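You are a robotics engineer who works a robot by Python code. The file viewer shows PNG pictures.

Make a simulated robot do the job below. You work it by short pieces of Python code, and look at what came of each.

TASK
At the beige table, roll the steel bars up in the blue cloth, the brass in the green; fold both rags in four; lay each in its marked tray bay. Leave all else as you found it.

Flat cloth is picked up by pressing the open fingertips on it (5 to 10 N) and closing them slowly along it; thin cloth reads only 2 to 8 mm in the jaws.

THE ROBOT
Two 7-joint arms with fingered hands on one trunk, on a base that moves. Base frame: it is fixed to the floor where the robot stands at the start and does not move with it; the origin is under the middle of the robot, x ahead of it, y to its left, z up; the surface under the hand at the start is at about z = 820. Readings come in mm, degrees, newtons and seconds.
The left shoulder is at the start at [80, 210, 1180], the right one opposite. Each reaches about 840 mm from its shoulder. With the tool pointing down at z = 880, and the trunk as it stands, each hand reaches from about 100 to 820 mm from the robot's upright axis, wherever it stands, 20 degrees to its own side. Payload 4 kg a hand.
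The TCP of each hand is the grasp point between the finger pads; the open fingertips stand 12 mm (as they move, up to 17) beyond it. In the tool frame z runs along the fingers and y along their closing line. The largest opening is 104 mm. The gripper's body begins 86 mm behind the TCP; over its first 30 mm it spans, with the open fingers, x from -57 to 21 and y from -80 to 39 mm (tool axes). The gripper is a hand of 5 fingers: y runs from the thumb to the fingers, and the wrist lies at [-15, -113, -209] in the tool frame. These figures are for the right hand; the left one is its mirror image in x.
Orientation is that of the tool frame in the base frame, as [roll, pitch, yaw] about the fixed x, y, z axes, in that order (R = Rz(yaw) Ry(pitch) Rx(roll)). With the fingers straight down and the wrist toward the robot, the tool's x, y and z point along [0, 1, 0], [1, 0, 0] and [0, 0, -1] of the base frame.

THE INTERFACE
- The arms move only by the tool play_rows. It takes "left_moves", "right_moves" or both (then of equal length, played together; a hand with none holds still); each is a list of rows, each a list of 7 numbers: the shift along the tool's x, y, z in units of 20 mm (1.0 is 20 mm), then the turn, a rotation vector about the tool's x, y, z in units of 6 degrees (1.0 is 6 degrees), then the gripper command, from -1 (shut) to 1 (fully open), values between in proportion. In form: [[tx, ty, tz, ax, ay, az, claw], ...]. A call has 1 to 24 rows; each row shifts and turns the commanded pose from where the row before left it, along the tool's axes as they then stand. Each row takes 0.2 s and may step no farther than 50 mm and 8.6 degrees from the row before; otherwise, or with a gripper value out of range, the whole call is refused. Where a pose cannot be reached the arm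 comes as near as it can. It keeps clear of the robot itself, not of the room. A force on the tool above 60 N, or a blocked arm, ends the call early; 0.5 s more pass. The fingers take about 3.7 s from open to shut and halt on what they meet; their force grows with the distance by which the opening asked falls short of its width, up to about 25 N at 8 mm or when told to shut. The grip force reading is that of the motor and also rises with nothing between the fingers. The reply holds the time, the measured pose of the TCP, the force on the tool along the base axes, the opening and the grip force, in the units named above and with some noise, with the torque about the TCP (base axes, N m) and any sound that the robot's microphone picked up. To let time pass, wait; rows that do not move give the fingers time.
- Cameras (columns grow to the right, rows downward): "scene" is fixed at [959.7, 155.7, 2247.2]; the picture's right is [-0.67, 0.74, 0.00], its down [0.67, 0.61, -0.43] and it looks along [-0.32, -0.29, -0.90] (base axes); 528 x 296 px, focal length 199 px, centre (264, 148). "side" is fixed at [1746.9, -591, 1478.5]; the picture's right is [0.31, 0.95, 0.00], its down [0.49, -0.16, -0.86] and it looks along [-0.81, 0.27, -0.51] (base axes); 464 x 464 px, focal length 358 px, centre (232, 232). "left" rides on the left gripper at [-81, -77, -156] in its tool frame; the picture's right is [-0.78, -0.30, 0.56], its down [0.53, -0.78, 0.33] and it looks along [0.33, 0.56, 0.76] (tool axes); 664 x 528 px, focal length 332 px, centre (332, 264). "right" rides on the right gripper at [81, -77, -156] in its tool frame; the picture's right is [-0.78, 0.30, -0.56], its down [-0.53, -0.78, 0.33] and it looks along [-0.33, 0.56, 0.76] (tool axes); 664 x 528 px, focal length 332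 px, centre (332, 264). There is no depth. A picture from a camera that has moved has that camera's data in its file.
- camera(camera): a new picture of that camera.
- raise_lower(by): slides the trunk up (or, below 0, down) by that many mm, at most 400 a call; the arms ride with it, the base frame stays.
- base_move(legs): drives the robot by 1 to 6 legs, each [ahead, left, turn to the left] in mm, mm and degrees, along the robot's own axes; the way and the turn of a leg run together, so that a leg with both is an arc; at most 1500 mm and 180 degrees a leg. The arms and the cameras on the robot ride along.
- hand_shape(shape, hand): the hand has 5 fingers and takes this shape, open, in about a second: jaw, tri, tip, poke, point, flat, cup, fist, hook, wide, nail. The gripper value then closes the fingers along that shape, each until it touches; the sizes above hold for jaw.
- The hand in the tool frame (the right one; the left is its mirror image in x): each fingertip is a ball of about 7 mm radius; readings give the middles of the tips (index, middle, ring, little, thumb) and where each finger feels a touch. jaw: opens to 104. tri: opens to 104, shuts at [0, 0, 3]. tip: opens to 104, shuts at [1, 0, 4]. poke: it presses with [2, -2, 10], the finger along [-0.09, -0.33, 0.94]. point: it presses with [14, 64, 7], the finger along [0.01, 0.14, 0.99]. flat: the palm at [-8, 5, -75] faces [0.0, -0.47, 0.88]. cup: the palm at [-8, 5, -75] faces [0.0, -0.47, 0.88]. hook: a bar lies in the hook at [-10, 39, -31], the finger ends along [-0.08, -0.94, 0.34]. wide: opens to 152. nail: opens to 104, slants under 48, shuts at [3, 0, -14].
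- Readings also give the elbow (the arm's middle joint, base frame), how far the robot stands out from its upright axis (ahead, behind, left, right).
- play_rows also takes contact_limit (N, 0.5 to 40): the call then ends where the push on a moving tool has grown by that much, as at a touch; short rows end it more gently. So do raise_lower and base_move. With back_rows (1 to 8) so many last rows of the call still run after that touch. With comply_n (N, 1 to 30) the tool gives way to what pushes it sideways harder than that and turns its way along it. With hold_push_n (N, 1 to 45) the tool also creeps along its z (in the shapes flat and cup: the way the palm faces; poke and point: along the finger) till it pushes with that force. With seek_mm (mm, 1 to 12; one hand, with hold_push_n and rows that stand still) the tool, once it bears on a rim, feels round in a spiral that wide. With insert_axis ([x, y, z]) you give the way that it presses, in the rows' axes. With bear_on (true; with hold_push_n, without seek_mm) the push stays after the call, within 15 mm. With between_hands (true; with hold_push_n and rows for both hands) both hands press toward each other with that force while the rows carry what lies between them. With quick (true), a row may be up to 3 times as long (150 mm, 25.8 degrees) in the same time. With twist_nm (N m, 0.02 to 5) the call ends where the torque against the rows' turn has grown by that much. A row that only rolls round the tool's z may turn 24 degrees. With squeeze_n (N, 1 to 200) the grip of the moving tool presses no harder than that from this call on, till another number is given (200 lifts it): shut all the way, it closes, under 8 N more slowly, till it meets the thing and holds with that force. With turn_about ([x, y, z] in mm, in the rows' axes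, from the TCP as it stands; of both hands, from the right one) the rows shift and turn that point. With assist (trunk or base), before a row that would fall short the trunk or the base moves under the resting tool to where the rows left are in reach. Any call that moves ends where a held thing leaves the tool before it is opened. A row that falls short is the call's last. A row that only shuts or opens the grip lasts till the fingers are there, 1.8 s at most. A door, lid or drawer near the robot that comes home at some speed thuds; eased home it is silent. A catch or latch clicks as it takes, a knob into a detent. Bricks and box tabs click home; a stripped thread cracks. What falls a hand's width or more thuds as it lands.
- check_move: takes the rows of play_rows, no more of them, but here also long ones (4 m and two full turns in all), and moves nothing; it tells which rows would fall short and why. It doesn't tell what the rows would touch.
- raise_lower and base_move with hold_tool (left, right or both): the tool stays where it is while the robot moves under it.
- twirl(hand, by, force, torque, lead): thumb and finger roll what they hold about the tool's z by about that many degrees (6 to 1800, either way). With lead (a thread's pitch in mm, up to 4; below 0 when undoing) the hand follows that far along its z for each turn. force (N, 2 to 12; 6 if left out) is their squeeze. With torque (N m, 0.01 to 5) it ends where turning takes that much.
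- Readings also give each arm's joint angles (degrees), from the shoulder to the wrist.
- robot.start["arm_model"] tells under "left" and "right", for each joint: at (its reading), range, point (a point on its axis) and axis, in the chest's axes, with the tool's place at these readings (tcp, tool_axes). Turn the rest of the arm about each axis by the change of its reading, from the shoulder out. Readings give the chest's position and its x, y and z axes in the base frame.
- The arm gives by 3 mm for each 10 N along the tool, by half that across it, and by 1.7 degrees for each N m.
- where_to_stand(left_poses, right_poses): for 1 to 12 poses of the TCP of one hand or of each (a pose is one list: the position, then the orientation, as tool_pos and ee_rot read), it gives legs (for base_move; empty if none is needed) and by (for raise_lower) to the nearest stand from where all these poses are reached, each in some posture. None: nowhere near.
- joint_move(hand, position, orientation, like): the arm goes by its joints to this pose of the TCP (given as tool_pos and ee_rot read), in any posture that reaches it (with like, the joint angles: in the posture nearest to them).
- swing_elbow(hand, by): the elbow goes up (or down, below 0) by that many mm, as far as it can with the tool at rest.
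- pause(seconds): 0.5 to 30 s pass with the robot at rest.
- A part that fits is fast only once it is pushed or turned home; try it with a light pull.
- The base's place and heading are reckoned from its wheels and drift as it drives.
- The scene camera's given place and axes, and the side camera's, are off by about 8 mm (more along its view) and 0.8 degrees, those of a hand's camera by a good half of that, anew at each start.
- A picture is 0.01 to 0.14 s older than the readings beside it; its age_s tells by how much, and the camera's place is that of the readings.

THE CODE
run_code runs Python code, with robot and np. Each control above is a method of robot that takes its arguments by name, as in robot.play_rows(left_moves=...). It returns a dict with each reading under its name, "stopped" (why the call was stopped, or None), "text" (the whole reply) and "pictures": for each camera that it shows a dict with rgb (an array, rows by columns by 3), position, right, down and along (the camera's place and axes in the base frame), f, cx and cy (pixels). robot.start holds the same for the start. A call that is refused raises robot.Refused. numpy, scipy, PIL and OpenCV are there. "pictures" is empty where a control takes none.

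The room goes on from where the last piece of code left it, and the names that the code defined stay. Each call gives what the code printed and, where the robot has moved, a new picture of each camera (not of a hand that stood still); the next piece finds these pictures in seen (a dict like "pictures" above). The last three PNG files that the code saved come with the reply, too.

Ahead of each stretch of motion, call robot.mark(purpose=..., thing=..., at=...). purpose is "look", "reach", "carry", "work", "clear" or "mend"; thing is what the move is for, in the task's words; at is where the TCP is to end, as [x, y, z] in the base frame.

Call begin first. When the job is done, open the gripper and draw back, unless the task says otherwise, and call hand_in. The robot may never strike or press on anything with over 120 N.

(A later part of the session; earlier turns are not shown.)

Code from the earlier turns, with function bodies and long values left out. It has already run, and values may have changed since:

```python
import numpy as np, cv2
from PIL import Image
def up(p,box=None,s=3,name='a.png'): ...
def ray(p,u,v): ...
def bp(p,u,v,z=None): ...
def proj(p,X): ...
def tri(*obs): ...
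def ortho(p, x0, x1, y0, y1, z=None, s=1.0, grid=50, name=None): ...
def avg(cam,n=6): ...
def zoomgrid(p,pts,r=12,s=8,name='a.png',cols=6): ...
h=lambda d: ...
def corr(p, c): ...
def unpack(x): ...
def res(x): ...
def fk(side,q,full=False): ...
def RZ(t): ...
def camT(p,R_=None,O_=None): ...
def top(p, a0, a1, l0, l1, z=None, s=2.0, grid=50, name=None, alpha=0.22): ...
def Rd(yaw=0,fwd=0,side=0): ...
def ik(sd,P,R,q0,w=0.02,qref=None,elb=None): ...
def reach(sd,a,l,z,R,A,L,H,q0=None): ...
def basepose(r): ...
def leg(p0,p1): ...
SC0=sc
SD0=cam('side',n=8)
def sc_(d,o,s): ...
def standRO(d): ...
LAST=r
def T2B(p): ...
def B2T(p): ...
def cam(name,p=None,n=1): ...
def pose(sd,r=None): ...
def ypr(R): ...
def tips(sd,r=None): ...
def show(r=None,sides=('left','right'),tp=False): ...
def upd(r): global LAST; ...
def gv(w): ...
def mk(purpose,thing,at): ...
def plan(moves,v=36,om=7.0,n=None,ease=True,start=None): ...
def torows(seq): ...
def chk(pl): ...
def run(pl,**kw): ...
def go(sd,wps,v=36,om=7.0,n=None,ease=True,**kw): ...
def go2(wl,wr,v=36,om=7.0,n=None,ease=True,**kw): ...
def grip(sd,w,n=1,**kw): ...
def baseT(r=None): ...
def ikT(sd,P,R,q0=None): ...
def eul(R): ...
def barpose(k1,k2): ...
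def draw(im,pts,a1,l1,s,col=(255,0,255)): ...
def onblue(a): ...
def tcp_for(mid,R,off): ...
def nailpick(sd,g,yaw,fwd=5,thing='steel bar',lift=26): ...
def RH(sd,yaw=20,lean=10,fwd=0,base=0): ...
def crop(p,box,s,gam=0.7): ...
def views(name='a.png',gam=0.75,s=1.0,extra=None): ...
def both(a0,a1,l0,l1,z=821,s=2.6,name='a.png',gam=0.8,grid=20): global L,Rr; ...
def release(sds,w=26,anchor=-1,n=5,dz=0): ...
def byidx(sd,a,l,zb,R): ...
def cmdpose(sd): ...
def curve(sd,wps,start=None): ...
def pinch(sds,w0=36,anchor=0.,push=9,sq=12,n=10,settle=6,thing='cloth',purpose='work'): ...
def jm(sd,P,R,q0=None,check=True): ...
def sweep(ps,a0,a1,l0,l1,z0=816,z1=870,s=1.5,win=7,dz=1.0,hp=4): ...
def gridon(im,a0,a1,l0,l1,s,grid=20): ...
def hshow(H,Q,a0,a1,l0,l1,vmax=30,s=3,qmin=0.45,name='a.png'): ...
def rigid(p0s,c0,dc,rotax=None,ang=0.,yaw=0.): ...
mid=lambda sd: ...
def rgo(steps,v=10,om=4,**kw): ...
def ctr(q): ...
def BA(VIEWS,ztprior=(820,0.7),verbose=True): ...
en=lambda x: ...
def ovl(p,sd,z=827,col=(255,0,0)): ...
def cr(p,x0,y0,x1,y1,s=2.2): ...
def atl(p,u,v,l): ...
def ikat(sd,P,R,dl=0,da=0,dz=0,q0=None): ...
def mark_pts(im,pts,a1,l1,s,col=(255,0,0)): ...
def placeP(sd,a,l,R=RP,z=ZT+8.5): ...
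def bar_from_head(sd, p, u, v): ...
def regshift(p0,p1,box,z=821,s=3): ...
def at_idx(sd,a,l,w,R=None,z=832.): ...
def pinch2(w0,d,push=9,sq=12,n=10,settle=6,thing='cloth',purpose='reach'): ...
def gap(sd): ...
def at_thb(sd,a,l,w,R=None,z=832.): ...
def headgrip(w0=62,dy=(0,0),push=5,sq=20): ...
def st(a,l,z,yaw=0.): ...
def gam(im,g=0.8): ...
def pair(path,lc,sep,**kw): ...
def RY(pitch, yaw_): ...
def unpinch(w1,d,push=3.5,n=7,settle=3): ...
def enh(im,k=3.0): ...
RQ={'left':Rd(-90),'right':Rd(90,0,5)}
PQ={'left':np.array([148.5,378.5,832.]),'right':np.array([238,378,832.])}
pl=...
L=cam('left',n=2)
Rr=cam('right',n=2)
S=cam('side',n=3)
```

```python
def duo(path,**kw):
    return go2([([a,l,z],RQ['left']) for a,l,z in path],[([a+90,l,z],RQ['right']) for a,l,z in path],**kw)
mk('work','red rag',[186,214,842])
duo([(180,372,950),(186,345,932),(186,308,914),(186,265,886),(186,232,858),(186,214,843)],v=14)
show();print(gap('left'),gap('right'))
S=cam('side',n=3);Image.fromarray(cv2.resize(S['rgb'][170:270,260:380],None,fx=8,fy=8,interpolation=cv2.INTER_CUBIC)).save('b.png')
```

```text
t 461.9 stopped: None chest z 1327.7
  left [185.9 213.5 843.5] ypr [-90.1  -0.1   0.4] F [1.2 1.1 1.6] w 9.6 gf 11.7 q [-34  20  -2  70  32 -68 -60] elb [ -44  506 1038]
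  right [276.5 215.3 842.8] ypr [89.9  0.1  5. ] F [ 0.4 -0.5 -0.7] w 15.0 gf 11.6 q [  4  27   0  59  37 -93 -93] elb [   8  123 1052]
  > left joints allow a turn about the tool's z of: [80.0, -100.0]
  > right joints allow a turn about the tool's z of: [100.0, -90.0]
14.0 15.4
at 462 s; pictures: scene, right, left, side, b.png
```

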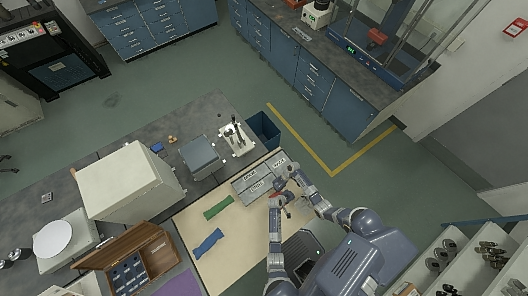

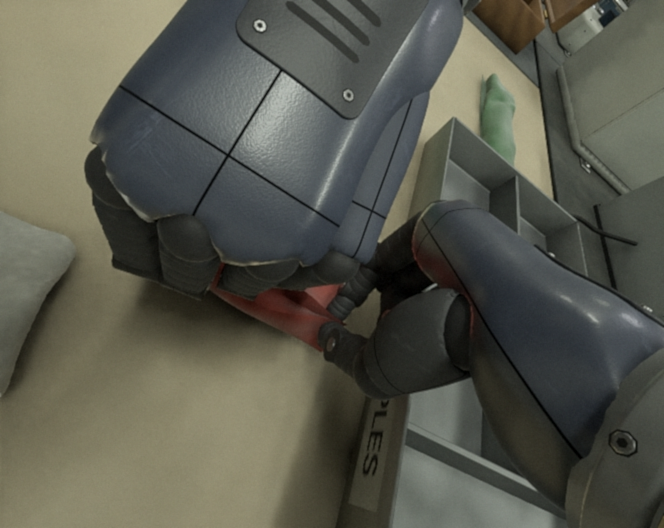

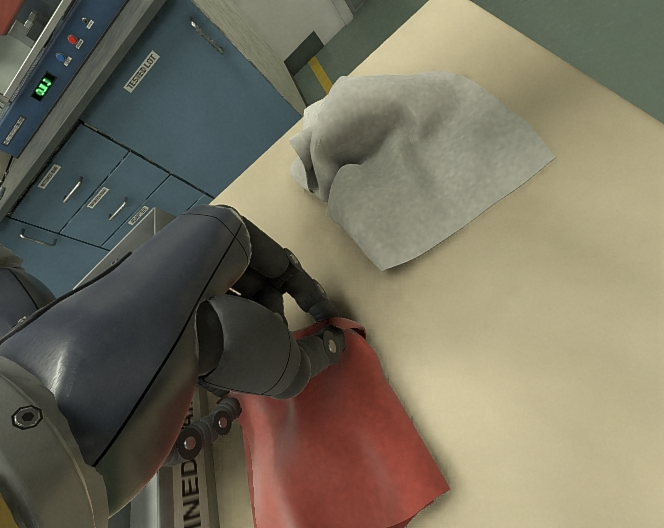

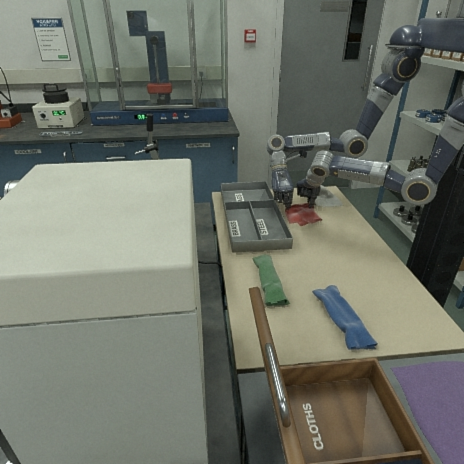

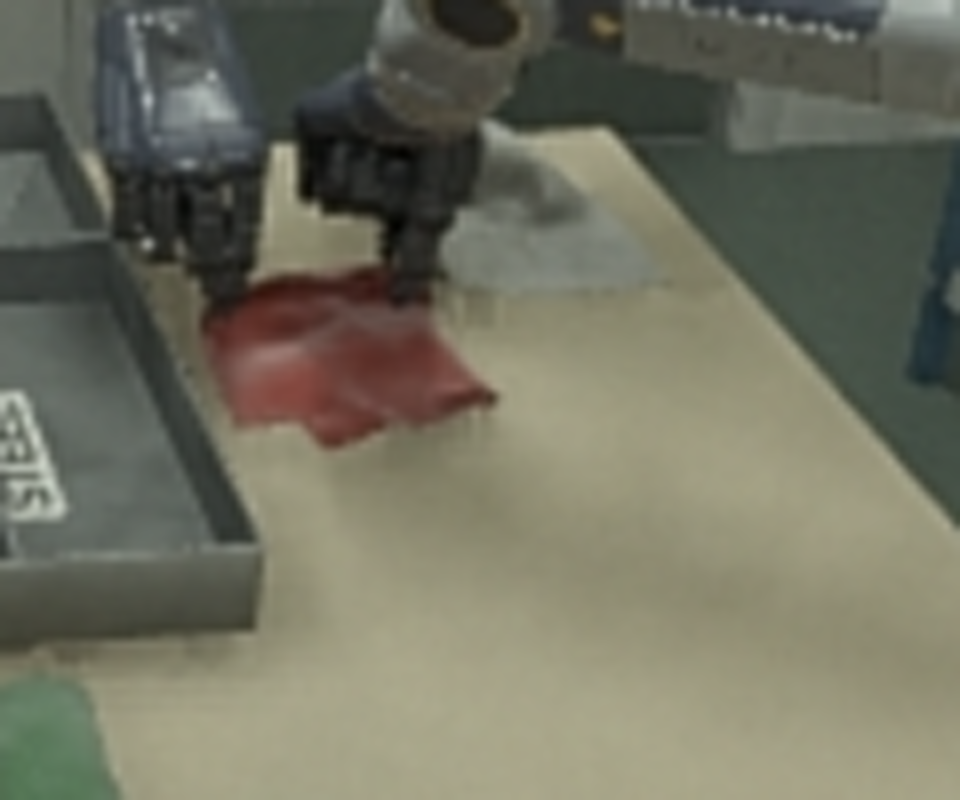

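```python
WV1=cam('left',n=6)
mk('clear','red rag',[170,290,905])
grip(['left','right'],28,n=2)
go2([([186,214,866],RQ['left'],30),([180,262,895],Rd(-72),36),([172,330,905],Rd(-40),36)],[([276,214,866],RQ['right'],30),([268,185,895],Rd(72),36),([235,140,905],Rd(35),36)],v=24)
show()
L=cam('left',n=6);Rr=cam('right',n=6);C=cam('scene',n=4)
Image.fromarray(np.hstack([enh(gam(top(X,150,320,185,365,z=826,s=4,grid=20)),2) for X in(L,Rr)])).save('a.png')
S=cam('side',n=3);Image.fromarray(cv2.resize(S['rgb'][170:270,260:380],None,fx=8,fy=8,interpolation=cv2.INTER_CUBIC)).save('b.png')
```

```text
t 466.0 stopped: None chest z 1327.6
  left [172.3 330.2 905.1] ypr [-39.9   0.   -0.2] F [-1.3 -1.1  1. ] w 34.2 gf 0.1 q [-33  -4   0 107   4 -66  -7] elb [-147  575 1030]
  right [234.9 139.6 905.3] ypr [35.   0.3  0.1] F [1.  1.3 0.1] w 33.6 gf 0.1 q [  7   0   8 103  28 -78 -50] elb [-129  137 1028]
  > left joints allow a turn about the tool's z of: [210.0, -100.0]
  > right joints allow a turn about the tool's z of: [130.0, -180.0]
at 466 s; pictures: scene, right, left, side, a.png, b.png
```

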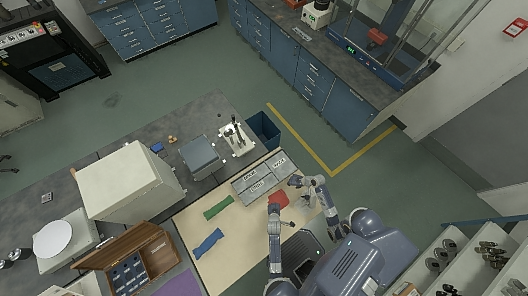

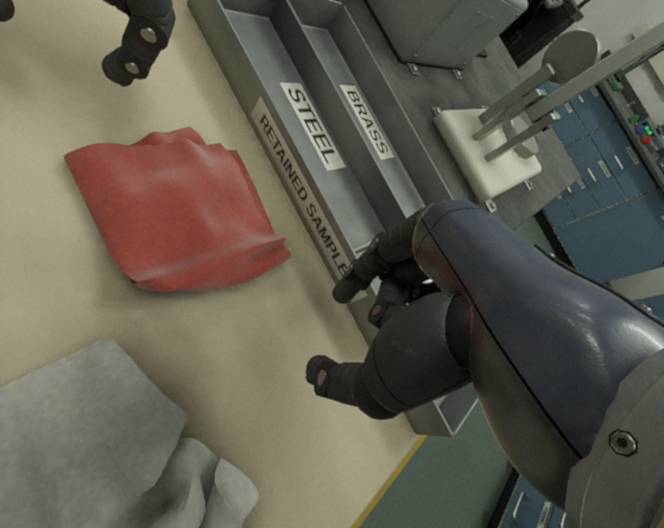

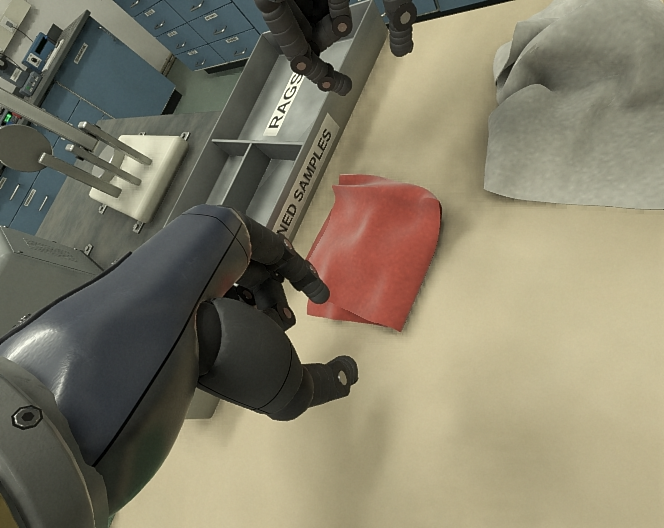

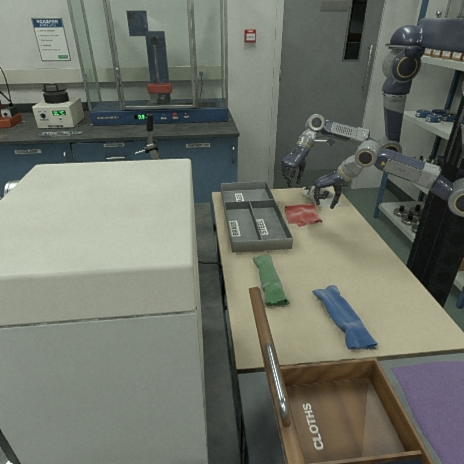

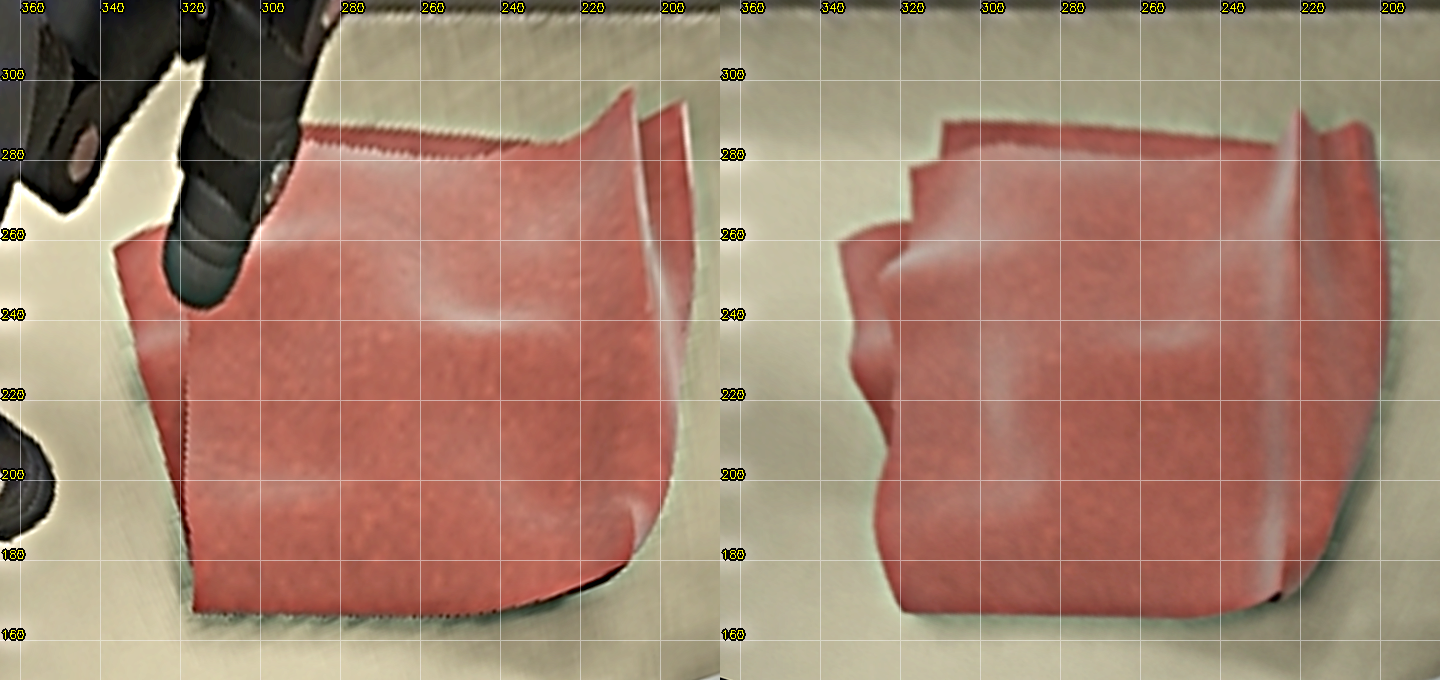

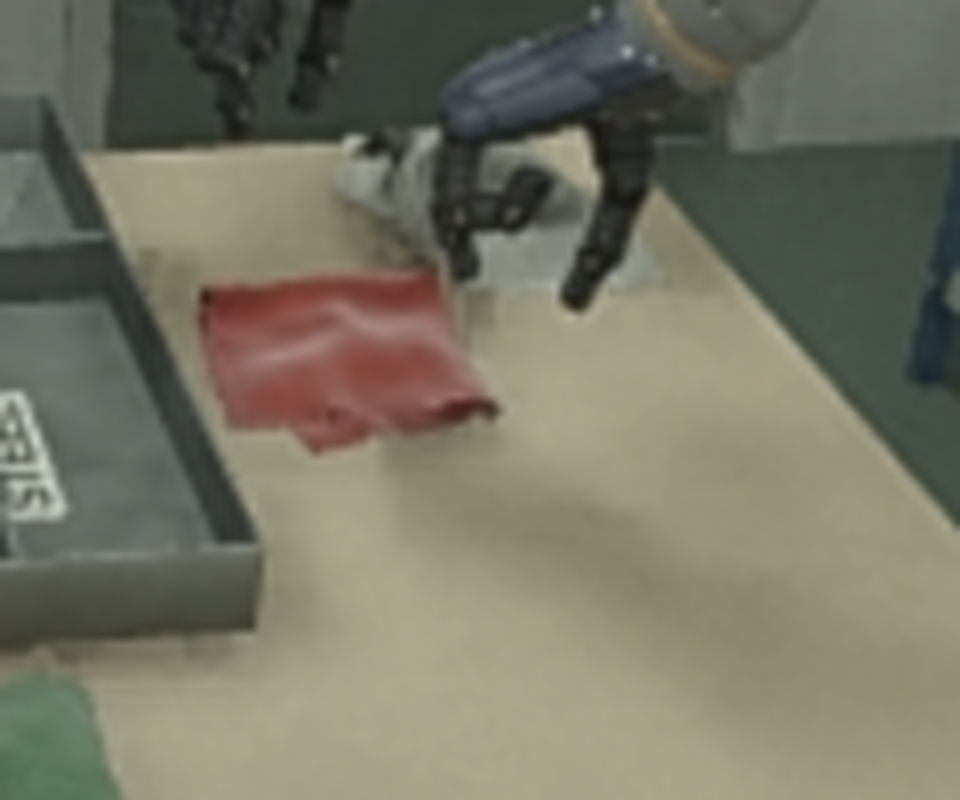

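```python
def str_(im,lo=60,hi=210): return np.clip((im.astype(np.float32)-lo)*255/(hi-lo),0,255).astype(np.uint8)
Image.fromarray(np.hstack([enh(cv2.resize(WV1['rgb'][55:285,275:570],None,fx=3,fy=3,interpolation=cv2.INTER_CUBIC),2.5),enh(cv2.resize(L['rgb'][0:230,470:664],None,fx=3,fy=3,interpolation=cv2.INTER_CUBIC),2.5)])).save('a.png')
C=cam('scene',n=10)
Image.fromarray(np.hstack([enh(top(C,10,200,-25,215,z=832,s=3.2,grid=20),2.5),enh(top(Rr,10,200,-25,215,z=832,s=3.2,grid=20),2.5)])).save('b.png')
Image.fromarray(enh(cv2.resize(Rr['rgb'][320:528,0:280],None,fx=4,fy=4,interpolation=cv2.INTER_CUBIC),2.5)).save('c.png')
print(tri((WV1,383,270),(L,484,188),(Rr,110,338)),bp(WV1,555,158,821))
```

```text
(array([145.21172478, 197.31820753, 835.07074285]), [array([-0.9,  0.3]), array([0.4, 0.2]), array([-0.5,  0.2])]) [ 39.70292214 189.21373048 821.        ]
at 466 s; pictures: a.png, b.png, c.png
```

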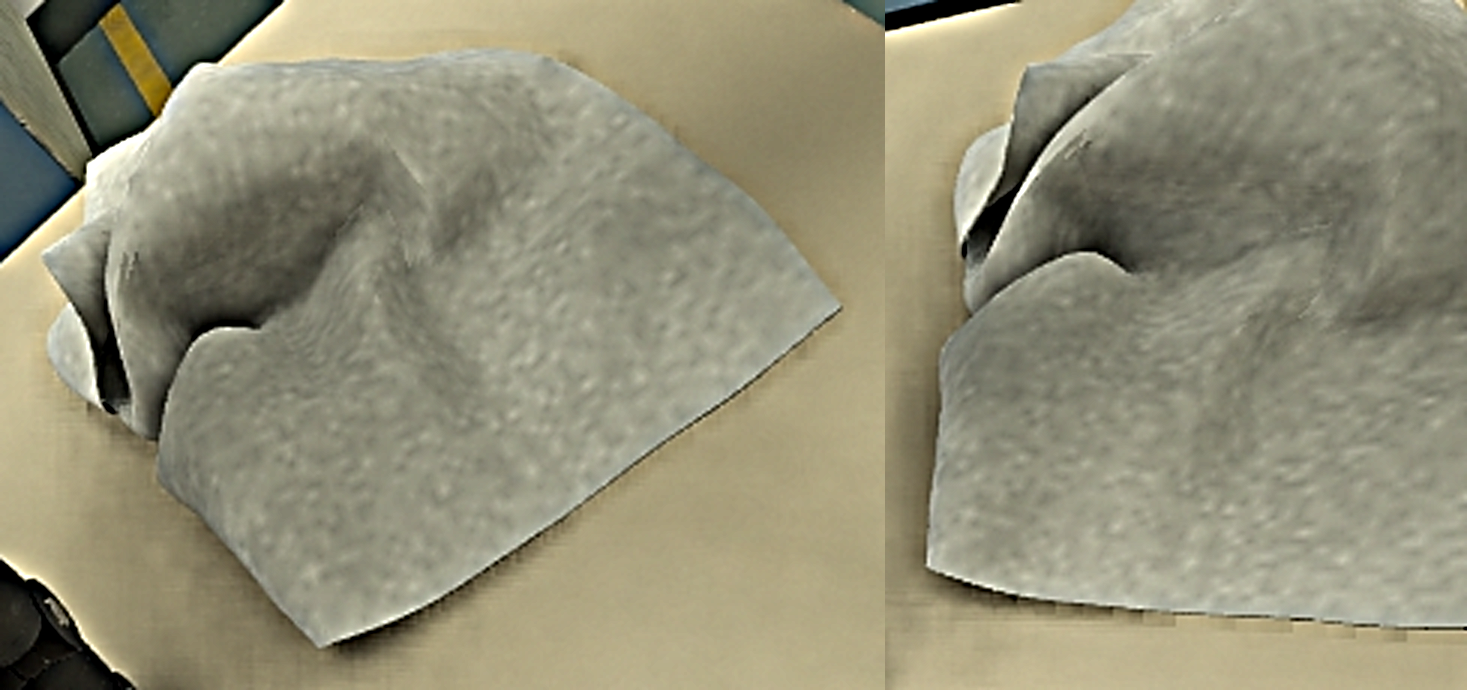

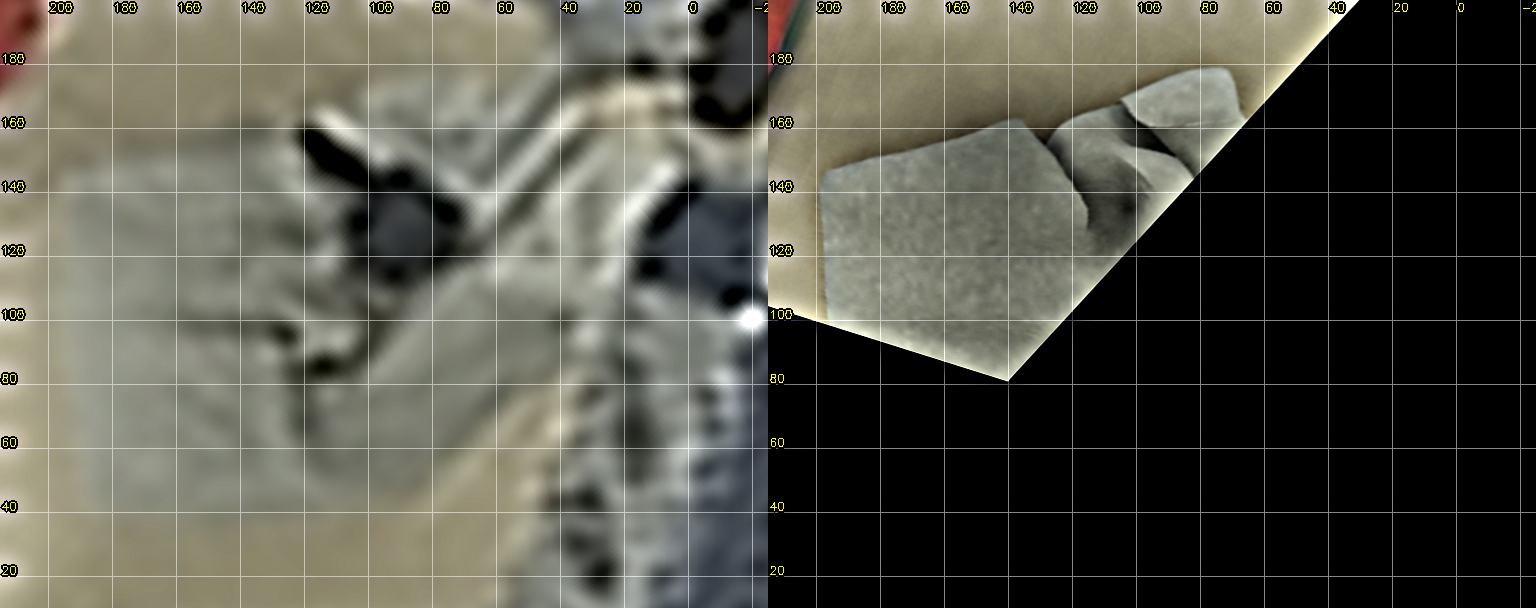

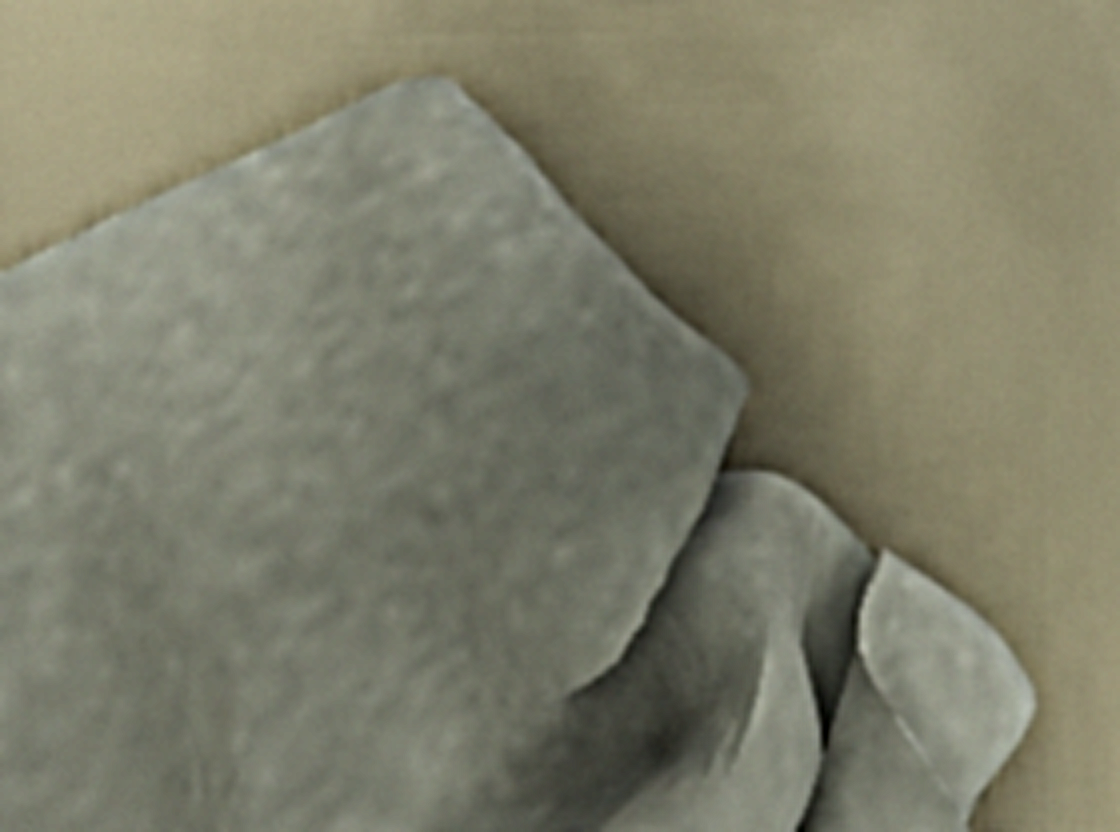

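```python
import inspect
show()
S=cam('scene',n=6);SD=cam('side',n=6);L2=cam('left',n=4);R2=cam('right',n=4)
Image.fromarray(gam(R2['rgb'].astype(np.uint8))).resize((1328,1056),Image.LANCZOS).save('a.png')
Image.fromarray(gam(L2['rgb'].astype(np.uint8))).resize((1328,1056),Image.LANCZOS).save('b.png')
Image.fromarray(SD['rgb'].astype(np.uint8)).resize((1160,1160),Image.LANCZOS).save('c.png')
```

```text
t 466.0 stopped: None chest z 1327.6
  left [172.3 330.2 905.1] ypr [-39.9   0.   -0.2] F [-1.3 -1.1  1. ] w 34.2 gf 0.1 q [-33  -4   0 107   4 -66  -7] elb [-147  575 1030]
  right [234.9 139.6 905.3] ypr [35.   0.3  0.1] F [1.  1.3 0.1] w 33.6 gf 0.1 q [  7   0   8 103  28 -78 -50] elb [-129  137 1028]
  > left joints allow a turn about the tool's z of: [210.0, -100.0]
  > right joints allow a turn about the tool's z of: [130.0, -180.0]
at 466 s; pictures: a.png, b.png, c.png
```

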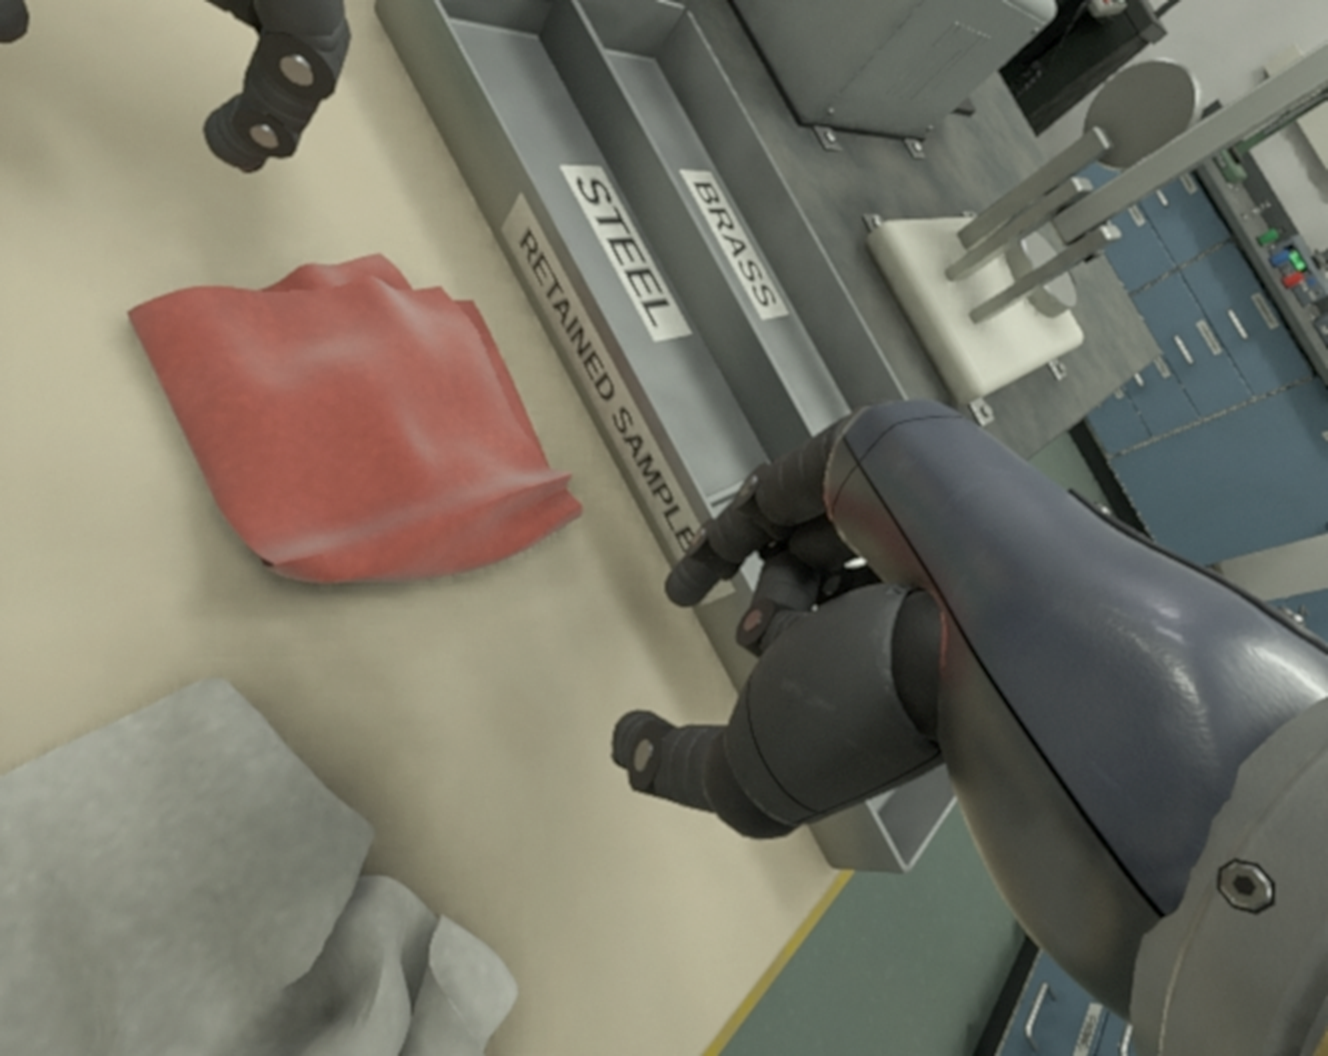

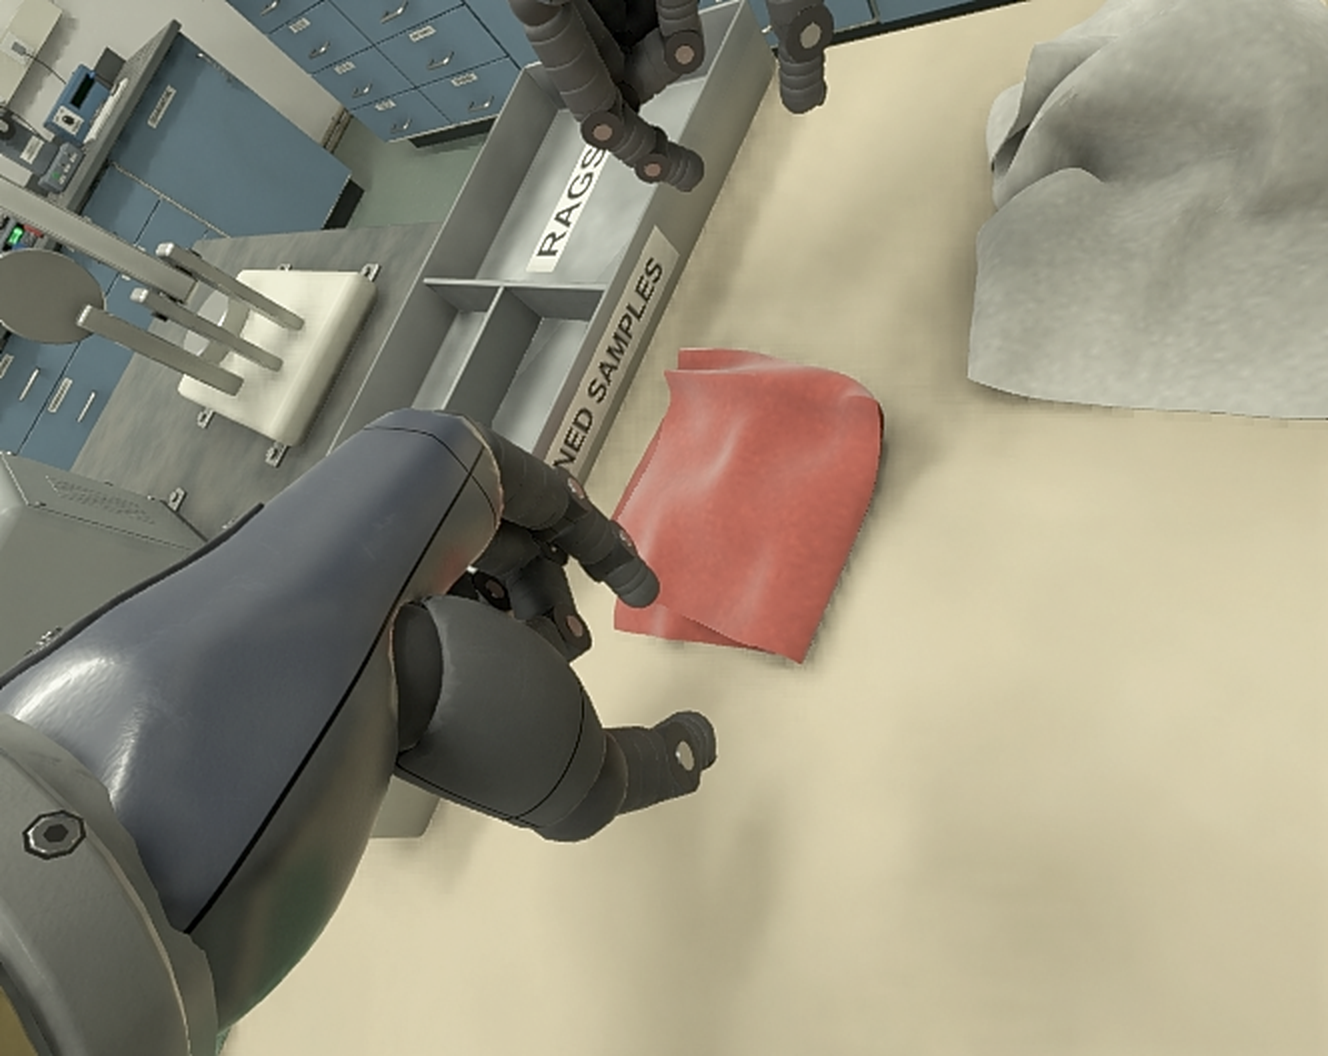

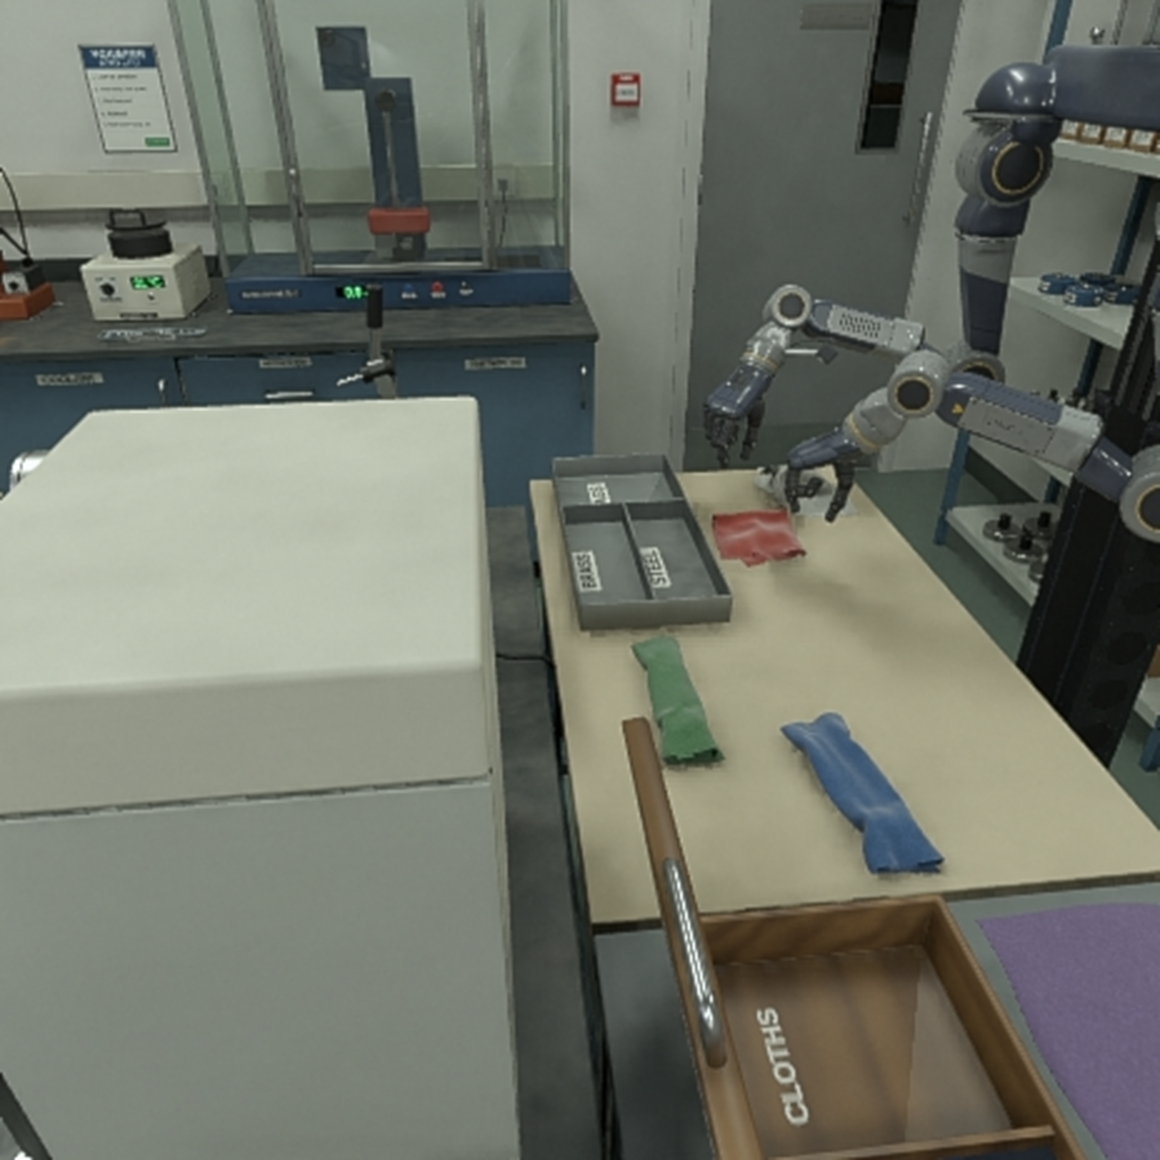

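```python
print(type(WV1), WV1.keys() if isinstance(WV1,dict) else len(WV1))
names=[k for k,v in globals().items() if isinstance(v,dict) and 'rgb' in v and 'position' in v]
for k in names:
    p=globals()[k]
    try:
        uv=proj(p,np.array([[40,190,821],[140,0,821],[180,80,830],[40,20,821]]))
        H,W=p['rgb'].shape[:2]
        ok=((uv[:,0]>0)&(uv[:,0]<W)&(uv[:,1]>0)&(uv[:,1]<H))
        print(k,np.round(p['position']),ok.astype(int))
    except Exception as e: print(k,'ERR',e)
```

```text
<class 'dict'> dict_keys(['position', 'right', 'down', 'along', 'f', 'cx', 'cy', 'age_s', 'rgb', 'raw'])
S [  67.  493. 2241.] [1 1 1 1]
L [  59.  317. 1062.] [0 0 1 0]
sc [  67.  493. 2240.] [1 1 1 1]
Rr [ 122.  165. 1060.] [0 0 1 0]
SC0 [  67.  493. 2240.] [1 1 1 1]
SD0 [ 619. 1427. 1474.] [1 1 1 1]
SD [ 621. 1425. 1476.] [1 1 1 1]
Lc [ 161.  823. 1065.] [0 0 0 0]
Rc [ 165.  753. 1064.] [0 0 0 0]
C [  67.  493. 2241.] [1 1 1 1]
R2 [ 122.  165. 1060.] [0 0 1 0]
RAGV1 [ 123.  334. 1055.] [0 0 1 0]
Lb [112. 432. 994.] [0 0 0 0]
L0 [ 130.  535. 1056.] [0 0 0 0]
R0_ [ 122.  334. 1055.] [0 0 1 0]
TL [ 331.  492. 1079.] [0 0 0 0]
TR [ 329.  412. 1077.] [0 0 0 0]
Rr0 [ 58. 400. 987.] [0 0 0 0]
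WV1 [101. 292. 999.] [1 1 1 1]
L2 [  59.  317. 1062.] [0 0 1 0]
at 466 s; pictures: none, as the robot has not moved
```

```python
Image.fromarray(gam(WV1['rgb'].astype(np.uint8))).resize((1328,1056),Image.LANCZOS).save('a.png')
def crop(p,pts,m=10,s=8):
    uv=proj(p,np.array(pts,float));u0,v0=np.floor(uv.min(0)-m).astype(int);u1,v1=np.ceil(uv.max(0)+m).astype(int)
    u0=max(u0,0);v0=max(v0,0)
    im=p['rgb'][v0:v1,u0:u1].astype(np.uint8)
    return cv2.resize(im,None,fx=s,fy=s,interpolation=cv2.INTER_CUBIC),(u0,v0)
box=[[20,-20,820],[200,-20,820],[20,210,820],[200,210,820],[100,100,870]]
im1,o1=crop(SD0,box,6,12);im2,o2=crop(SC0,box,4,20)
print(o1,o2,im1.shape,im2.shape)
Image.fromarray(im1).save('b.png');Image.fromarray(im2).save('c.png')
```

```text
(np.int64(285), np.int64(178)) (np.int64(283), np.int64(176)) (456, 852, 3) (1000, 1020, 3)
at 466 s; pictures: a.png, b.png, c.png
```

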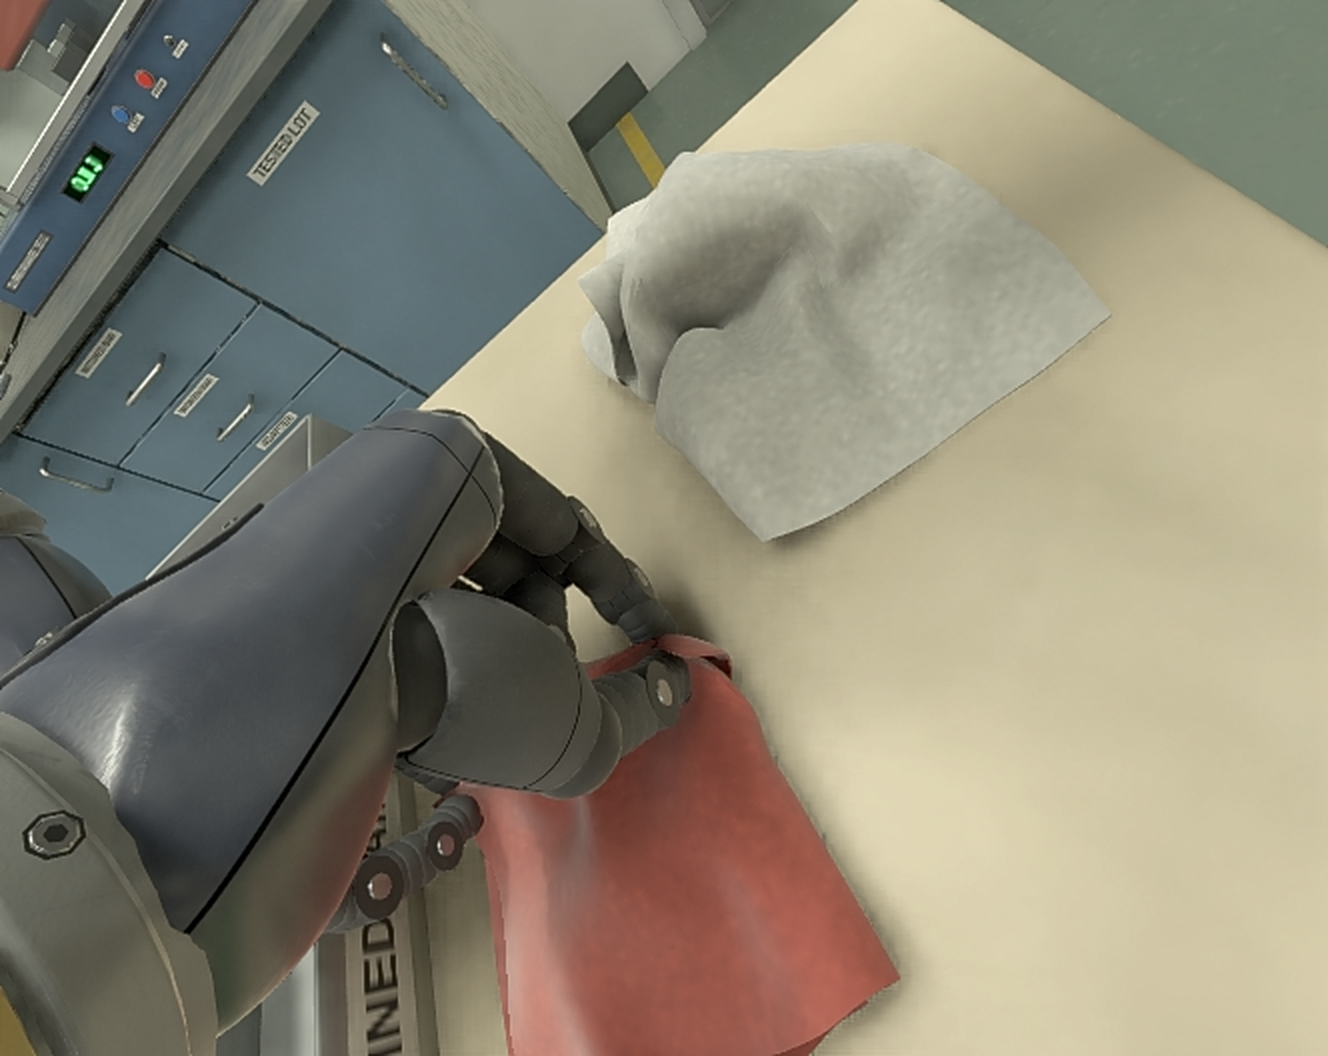

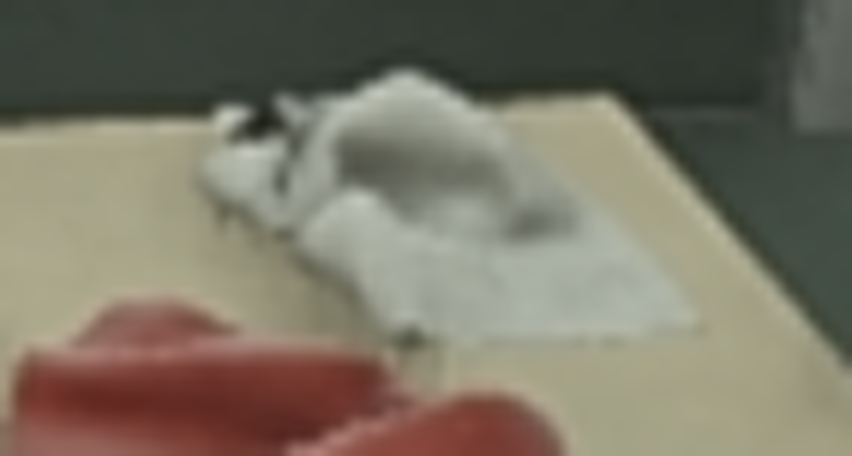

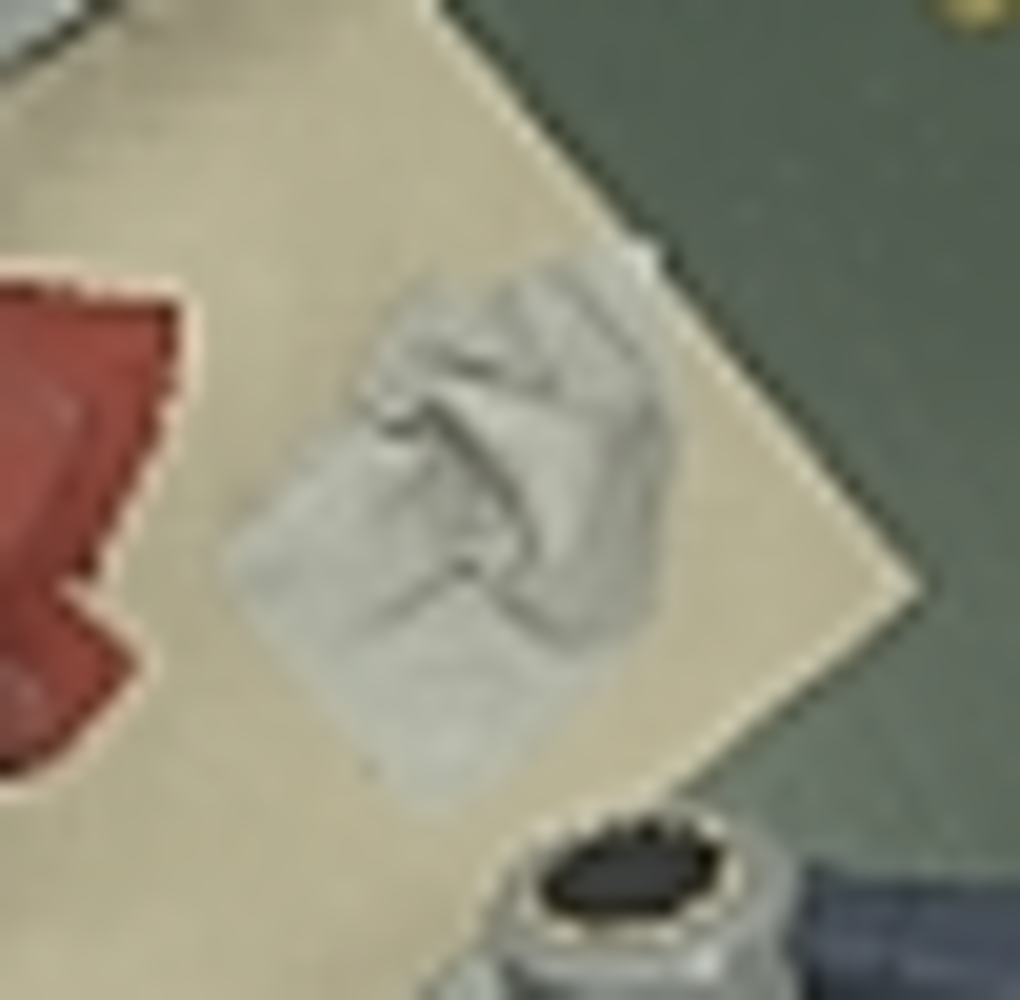

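```python
ql=np.array(LAST['left_joint angles']);qr=np.array(LAST['right_joint angles'])
print(baseT(),ql,qr)
for y in(-13,-25,-40,-55):
    print('L',y,ikat('left',[55,177,832],Rd(y),q0=ql),ikat('left',[55,177,832],Rd(y),dl=-45,q0=ql))
for y in(13,30,45,60):
    print('R',y,ikat('right',[125,20,832],Rd(y),q0=qr),ikat('right',[110,15,915],Rd(y),q0=qr))
for j in robot.start['arm_model']['left']['joints'] if isinstance(robot.start['arm_model']['left'],dict) and 'joints' in robot.start['arm_model']['left'] else []: print(j['range'])
print([k for k in LAST.keys()])
print(LAST['stands out'] if 'stands out' in LAST else '')
im=np.hstack([top(WV1,10,220,-30,230,z=825,s=2.5,grid=20),top(SC0,10,220,-30,230,z=825,s=2.5,grid=20)]);Image.fromarray(im.astype(np.uint8)).save('a.png')
```

```text
[-1.93270018e+02  3.43175564e+02 -6.46786247e-02] [-33.   -4.1  -0.5 106.7   4.3 -65.7  -6.8] [  7.1   0.5   8.  102.6  28.3 -78.5 -49.8]
L -13 ([-65, 12, -18, 77, -32, -77, 75], np.float64(0.0), [-89, 515, 1030]) ([-58, 3, -21, 86, -33, -75, 71], np.float64(0.0), [-108, 512, 1027])
L -25 ([-61, 8, -19, 81, -29, -68, 61], np.float64(0.0), [-96, 534, 1028]) ([-53, 0, -21, 89, -30, -66, 57], np.float64(0.0), [-120, 529, 1028])
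L -40 ([-56, 5, -18, 84, -22, -59, 41], np.float64(0.0), [-104, 550, 1027]) ([-49, -4, -20, 92, -21, -57, 35], np.float64(0.0), [-134, 541, 1030])
L -55 ([-52, 3, -17, 86, -9, -53, 16], np.float64(0.0), [-110, 557, 1027]) ([-46, -5, -16, 93, -6, -52, 9], np.float64(0.0), [-140, 543, 1030])
R 13 ([19, -17, 22, 101, 39, -65, -62], np.float64(0.0), [-211, 175, 1047]) ([22, -16, 25, 116, 38, -81, -57], np.float64(0.0), [-204, 178, 1045])
R 30 ([20, -10, 26, 96, 41, -79, -80], np.float64(0.0), [-177, 164, 1036]) ([23, -8, 29, 111, 41, -95, -74], np.float64(0.0), [-166, 164, 1034])
R 45 ([22, -4, 26, 91, 38, -91, -94], np.float64(0.0), [-144, 154, 1030]) ([25, -1, 28, 106, 39, -106, -87], np.float64(0.0), [-132, 151, 1028])
R 60 ([26, 2, 23, 86, 34, -100, -106], np.float64(0.0), [-115, 142, 1027]) ([81, 5, -32, 101, 41, -113, -96], np.float64(0.2), [-123, 122, 1028])
['stopped', 'text', 't', 'left_tool_pos', 'left_ee_rot', 'left_wrist_force', 'left_wrist_torque', 'left_width', 'left_finger_force', 'left_shape', 'left_fingertips', 'left_joint angles', 'left_elbow', 'right_tool_pos', 'right_ee_rot', 'right_wrist_force', 'right_wrist_torque', 'right_width', 'right_finger_force', 'right_shape', 'right_fingertips', 'right_joint angles', 'right_elbow', "left joints allow a turn about the tool's z of", "right joints allow a turn about the tool's z of", 'trunk travel left (down, up)', 'robot x, y, heading', 'stands out', 'chest position', 'chest axes', 'pictures']
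[480.0, 270.0, 300.0, 340.0]
at 466 s; pictures: a.png
```

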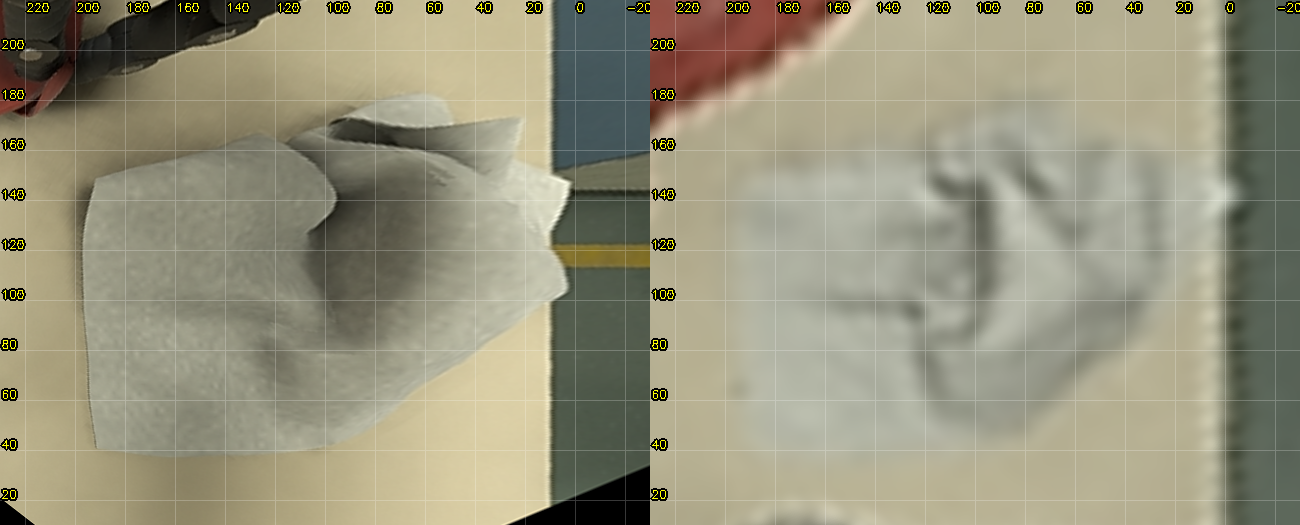

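```python
import linecache
ks=[k for k in linecache.cache.keys() if not k.endswith('.py') or 'piece' in k or 'code' in k]
print(len(ks),ks[:3],ks[-5:], plan.__code__.co_filename)
```

```text
179 ['code0', 'code1', 'code2'] ['code174', 'code175', 'code176', 'code177', 'code178'] code17
at 466 s; pictures: none, as the robot has not moved
```

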